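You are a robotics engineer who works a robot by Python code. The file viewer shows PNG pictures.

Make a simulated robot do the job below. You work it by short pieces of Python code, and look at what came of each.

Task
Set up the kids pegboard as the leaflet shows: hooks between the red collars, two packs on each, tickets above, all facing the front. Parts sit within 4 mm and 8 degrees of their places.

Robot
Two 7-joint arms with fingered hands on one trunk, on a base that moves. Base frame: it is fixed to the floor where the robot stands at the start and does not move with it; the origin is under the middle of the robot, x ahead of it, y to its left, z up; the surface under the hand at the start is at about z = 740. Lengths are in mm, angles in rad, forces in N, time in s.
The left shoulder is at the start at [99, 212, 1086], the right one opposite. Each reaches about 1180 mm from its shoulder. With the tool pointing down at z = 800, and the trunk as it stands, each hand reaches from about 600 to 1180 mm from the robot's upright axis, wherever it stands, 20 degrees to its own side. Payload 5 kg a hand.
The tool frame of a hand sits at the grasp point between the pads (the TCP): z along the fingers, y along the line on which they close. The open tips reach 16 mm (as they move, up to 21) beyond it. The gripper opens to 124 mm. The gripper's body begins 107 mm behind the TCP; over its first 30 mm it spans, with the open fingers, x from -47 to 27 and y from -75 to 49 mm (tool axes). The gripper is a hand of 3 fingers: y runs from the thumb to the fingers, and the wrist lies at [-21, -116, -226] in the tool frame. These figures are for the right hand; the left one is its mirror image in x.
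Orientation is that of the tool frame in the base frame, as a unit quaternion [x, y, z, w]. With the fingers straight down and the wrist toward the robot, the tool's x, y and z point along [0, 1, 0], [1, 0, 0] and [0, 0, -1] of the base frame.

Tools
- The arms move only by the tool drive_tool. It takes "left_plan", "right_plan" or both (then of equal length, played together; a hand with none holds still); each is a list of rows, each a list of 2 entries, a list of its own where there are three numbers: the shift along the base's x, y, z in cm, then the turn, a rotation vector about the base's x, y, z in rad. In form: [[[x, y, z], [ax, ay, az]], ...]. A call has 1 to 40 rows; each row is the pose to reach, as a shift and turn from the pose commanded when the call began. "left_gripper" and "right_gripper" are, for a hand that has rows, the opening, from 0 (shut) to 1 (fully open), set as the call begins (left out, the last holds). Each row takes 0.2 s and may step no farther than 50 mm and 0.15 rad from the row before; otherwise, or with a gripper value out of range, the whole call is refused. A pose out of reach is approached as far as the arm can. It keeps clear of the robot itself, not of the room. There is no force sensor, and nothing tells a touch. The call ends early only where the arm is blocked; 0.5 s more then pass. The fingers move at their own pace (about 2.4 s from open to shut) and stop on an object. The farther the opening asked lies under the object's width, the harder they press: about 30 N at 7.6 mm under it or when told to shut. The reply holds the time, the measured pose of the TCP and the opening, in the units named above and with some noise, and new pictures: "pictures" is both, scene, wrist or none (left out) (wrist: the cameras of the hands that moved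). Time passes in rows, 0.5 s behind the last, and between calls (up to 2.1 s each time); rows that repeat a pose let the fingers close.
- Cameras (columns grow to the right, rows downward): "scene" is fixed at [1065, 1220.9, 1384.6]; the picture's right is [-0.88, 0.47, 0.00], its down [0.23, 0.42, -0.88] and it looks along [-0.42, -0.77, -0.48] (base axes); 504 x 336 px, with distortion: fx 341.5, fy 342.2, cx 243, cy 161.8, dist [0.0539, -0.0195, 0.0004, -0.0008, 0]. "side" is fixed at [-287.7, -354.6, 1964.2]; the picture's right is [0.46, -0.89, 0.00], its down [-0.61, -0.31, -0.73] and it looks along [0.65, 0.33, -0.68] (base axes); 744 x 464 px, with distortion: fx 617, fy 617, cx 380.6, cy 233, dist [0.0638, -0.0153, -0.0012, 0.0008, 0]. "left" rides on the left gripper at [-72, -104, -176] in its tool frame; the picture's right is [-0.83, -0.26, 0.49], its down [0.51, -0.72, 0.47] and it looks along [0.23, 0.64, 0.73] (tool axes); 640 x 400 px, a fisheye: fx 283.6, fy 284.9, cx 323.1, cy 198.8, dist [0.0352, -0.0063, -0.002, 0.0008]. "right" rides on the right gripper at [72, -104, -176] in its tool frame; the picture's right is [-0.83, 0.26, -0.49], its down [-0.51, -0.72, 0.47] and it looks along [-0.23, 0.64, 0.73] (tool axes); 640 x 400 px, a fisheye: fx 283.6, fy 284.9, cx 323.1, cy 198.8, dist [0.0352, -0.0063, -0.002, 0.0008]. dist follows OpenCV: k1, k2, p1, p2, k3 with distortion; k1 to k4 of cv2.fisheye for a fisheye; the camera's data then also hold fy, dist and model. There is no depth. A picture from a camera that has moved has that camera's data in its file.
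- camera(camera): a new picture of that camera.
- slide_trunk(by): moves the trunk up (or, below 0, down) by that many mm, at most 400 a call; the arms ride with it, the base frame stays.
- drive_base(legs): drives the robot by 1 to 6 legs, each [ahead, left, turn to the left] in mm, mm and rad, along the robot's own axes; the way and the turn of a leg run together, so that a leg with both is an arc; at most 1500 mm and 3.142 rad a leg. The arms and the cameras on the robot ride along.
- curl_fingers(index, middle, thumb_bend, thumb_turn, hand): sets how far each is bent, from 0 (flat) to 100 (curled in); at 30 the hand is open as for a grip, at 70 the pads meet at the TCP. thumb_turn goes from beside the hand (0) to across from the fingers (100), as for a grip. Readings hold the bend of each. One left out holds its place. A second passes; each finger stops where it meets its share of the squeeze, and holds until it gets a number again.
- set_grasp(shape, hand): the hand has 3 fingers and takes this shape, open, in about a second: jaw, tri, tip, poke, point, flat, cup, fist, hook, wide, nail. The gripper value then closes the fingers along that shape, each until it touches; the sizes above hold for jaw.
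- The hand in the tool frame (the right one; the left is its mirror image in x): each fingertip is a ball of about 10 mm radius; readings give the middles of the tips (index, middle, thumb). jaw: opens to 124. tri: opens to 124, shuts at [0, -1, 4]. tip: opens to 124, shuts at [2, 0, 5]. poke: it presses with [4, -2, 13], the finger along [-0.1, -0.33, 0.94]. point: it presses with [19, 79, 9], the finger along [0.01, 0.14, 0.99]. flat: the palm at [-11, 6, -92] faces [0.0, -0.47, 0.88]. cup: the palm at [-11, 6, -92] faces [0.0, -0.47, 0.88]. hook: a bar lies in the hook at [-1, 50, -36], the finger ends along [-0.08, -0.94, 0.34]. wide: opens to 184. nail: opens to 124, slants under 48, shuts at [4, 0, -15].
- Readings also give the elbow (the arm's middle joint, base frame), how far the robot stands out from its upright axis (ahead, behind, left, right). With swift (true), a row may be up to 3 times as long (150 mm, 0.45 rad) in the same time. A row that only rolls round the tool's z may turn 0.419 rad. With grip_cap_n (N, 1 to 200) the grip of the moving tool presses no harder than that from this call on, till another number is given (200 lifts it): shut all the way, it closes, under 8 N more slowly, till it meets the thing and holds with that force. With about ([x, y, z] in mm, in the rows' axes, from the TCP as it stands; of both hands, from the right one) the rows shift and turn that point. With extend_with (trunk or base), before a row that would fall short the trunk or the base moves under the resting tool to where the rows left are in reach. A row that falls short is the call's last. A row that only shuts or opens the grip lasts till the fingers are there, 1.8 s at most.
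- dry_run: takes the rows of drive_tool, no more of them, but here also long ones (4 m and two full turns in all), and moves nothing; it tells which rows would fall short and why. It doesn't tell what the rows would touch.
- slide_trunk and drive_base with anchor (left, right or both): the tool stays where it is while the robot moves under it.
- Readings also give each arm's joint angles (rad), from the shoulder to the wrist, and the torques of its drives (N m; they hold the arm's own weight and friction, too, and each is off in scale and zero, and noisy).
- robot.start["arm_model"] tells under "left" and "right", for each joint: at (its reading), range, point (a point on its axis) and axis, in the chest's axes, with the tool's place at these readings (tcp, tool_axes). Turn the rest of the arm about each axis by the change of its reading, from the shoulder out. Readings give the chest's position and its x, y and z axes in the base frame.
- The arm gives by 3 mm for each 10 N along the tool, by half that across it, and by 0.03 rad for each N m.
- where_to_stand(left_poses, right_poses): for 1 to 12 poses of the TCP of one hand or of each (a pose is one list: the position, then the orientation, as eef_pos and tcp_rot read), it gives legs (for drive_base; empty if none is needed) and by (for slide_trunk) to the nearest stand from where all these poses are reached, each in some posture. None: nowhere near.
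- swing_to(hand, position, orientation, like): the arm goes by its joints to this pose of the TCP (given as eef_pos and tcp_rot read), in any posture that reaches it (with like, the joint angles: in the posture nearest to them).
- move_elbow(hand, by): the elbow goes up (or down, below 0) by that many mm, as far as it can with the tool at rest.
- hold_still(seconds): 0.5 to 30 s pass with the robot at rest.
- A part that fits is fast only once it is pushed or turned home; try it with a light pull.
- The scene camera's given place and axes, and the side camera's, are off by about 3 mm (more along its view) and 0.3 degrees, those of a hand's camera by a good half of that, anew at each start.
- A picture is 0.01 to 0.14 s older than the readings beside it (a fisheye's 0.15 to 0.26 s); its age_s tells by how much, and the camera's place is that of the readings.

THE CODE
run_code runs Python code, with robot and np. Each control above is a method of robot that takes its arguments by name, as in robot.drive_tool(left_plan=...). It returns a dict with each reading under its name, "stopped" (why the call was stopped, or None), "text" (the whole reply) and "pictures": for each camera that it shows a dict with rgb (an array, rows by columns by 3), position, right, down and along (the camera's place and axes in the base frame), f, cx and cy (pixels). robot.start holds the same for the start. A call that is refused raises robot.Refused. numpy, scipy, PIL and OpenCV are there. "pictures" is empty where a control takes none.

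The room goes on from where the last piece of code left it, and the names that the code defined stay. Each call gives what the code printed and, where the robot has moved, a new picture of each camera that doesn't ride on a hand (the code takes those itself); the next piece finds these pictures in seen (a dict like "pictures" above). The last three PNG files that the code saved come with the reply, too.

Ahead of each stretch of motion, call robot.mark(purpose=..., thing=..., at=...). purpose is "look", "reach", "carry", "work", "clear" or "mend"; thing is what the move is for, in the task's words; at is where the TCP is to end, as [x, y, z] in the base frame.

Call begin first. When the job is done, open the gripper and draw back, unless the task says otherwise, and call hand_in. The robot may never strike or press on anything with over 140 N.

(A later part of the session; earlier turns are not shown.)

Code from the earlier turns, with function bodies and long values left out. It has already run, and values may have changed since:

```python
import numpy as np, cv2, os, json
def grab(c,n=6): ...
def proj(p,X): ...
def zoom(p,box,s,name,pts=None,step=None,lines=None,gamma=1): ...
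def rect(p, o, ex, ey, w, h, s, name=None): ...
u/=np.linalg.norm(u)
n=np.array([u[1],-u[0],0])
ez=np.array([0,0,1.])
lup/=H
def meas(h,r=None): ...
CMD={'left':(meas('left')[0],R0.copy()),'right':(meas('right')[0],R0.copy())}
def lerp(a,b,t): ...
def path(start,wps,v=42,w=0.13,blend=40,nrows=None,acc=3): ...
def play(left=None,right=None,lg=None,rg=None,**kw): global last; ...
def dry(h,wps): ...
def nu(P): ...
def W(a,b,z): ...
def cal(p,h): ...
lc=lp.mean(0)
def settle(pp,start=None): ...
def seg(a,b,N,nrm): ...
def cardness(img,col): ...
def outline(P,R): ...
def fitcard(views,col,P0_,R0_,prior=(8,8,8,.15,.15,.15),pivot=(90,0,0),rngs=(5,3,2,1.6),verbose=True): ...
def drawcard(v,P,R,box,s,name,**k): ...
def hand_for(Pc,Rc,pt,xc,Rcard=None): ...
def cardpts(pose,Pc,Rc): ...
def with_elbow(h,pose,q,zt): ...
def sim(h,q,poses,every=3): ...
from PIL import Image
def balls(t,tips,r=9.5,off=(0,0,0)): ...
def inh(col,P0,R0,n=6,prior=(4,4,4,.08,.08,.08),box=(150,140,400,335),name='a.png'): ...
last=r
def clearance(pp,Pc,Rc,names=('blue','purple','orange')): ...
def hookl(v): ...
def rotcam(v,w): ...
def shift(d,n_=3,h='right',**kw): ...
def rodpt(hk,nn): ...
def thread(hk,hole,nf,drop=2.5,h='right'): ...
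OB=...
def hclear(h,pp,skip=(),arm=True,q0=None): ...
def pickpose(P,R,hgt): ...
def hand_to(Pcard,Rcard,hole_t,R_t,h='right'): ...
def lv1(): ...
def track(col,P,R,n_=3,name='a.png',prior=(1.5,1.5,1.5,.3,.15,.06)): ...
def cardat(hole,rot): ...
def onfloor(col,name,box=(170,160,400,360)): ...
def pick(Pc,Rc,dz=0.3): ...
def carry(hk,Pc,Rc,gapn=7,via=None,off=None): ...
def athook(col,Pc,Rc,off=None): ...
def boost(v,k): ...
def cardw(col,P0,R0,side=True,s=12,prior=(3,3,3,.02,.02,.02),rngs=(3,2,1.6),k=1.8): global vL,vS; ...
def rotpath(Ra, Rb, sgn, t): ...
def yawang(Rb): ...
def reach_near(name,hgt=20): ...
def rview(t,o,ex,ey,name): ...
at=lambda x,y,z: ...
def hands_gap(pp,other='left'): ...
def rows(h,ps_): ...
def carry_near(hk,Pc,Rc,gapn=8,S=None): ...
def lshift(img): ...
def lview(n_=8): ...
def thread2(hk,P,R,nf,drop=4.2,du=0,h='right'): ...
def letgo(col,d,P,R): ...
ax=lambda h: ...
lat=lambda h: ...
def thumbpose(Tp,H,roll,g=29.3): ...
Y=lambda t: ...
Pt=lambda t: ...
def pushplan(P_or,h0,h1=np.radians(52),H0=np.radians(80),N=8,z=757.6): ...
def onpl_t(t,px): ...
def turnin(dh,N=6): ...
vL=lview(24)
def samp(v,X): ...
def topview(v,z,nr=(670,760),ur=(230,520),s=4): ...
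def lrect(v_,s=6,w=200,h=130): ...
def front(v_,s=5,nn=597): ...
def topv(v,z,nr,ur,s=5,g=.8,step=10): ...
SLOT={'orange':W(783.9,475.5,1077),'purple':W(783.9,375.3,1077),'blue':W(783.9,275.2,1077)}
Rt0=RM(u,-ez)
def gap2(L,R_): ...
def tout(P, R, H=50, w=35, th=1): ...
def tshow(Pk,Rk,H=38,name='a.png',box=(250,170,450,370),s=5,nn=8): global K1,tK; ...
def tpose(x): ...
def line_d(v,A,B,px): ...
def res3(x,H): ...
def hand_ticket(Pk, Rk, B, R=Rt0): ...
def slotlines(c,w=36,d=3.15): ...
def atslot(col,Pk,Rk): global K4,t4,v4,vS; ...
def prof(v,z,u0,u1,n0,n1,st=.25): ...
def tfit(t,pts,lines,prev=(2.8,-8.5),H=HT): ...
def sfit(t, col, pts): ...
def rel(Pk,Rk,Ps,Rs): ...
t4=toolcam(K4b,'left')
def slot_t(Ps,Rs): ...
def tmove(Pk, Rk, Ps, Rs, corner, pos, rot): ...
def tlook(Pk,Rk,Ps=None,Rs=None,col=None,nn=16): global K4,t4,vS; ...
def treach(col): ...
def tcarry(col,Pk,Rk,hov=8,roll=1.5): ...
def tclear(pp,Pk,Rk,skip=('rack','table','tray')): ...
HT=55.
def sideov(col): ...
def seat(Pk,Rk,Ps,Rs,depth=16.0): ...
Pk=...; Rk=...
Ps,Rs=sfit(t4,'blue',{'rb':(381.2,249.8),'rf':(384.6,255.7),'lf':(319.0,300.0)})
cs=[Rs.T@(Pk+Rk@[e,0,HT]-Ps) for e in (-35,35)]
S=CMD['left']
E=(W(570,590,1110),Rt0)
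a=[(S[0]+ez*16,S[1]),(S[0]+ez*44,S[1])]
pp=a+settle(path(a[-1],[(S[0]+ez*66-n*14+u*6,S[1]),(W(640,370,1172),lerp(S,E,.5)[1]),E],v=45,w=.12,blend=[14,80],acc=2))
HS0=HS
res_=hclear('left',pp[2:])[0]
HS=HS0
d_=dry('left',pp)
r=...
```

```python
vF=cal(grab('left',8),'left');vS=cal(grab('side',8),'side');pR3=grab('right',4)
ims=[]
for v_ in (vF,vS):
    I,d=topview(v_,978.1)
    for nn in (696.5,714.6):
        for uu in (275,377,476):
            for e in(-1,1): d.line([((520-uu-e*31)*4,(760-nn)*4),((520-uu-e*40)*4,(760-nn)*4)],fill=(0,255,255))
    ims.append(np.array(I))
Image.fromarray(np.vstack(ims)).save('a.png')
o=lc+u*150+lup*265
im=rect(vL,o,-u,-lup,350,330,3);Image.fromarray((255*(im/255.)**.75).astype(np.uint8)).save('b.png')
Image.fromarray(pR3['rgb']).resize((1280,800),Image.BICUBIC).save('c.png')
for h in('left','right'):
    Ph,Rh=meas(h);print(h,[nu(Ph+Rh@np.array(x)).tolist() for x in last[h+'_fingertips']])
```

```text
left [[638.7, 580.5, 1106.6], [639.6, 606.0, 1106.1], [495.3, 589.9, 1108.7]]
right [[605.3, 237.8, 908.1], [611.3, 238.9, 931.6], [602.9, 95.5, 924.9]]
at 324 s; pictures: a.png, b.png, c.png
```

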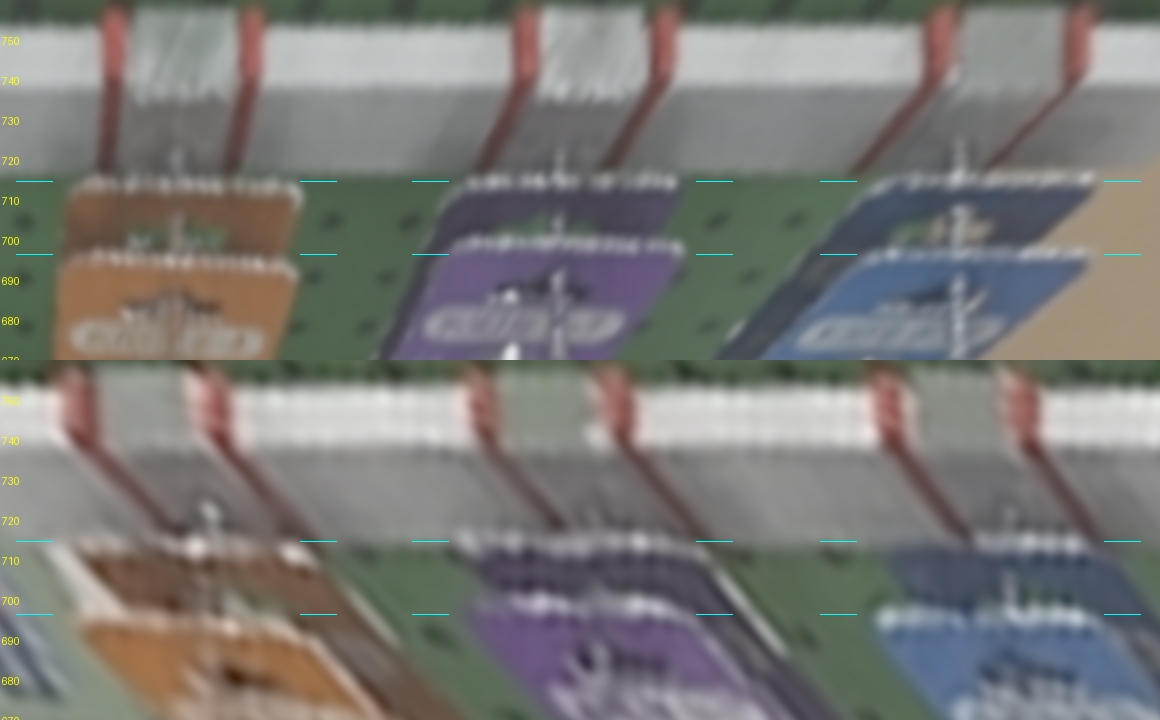

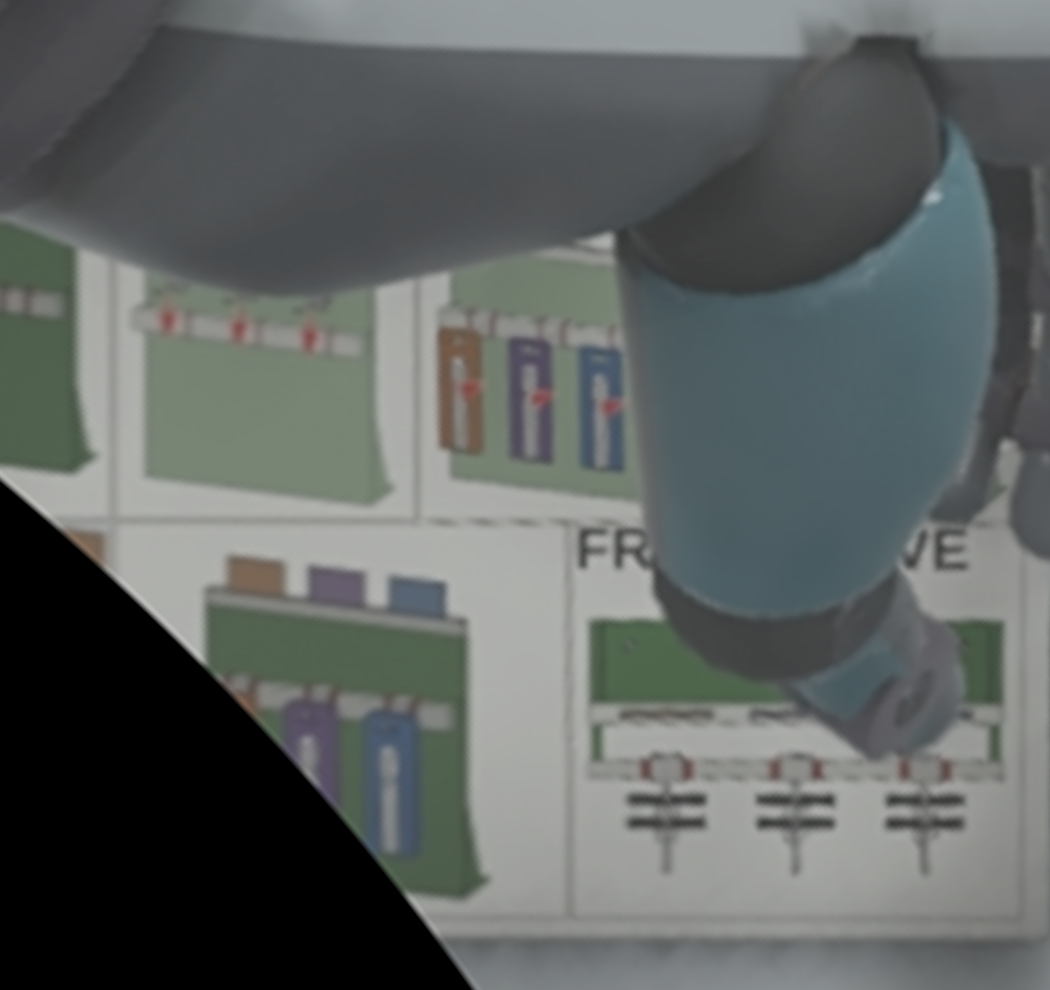

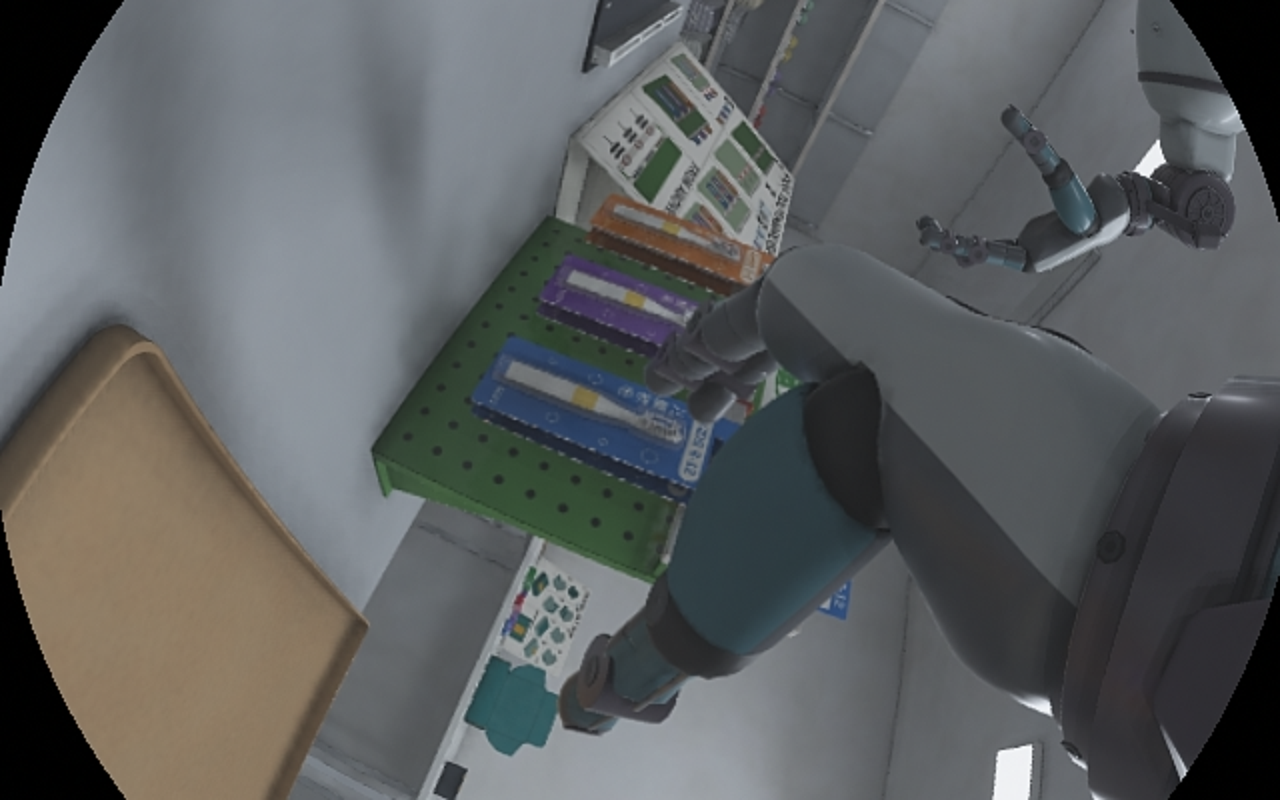

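Request:
hand_in()

```text
Handed in.
```

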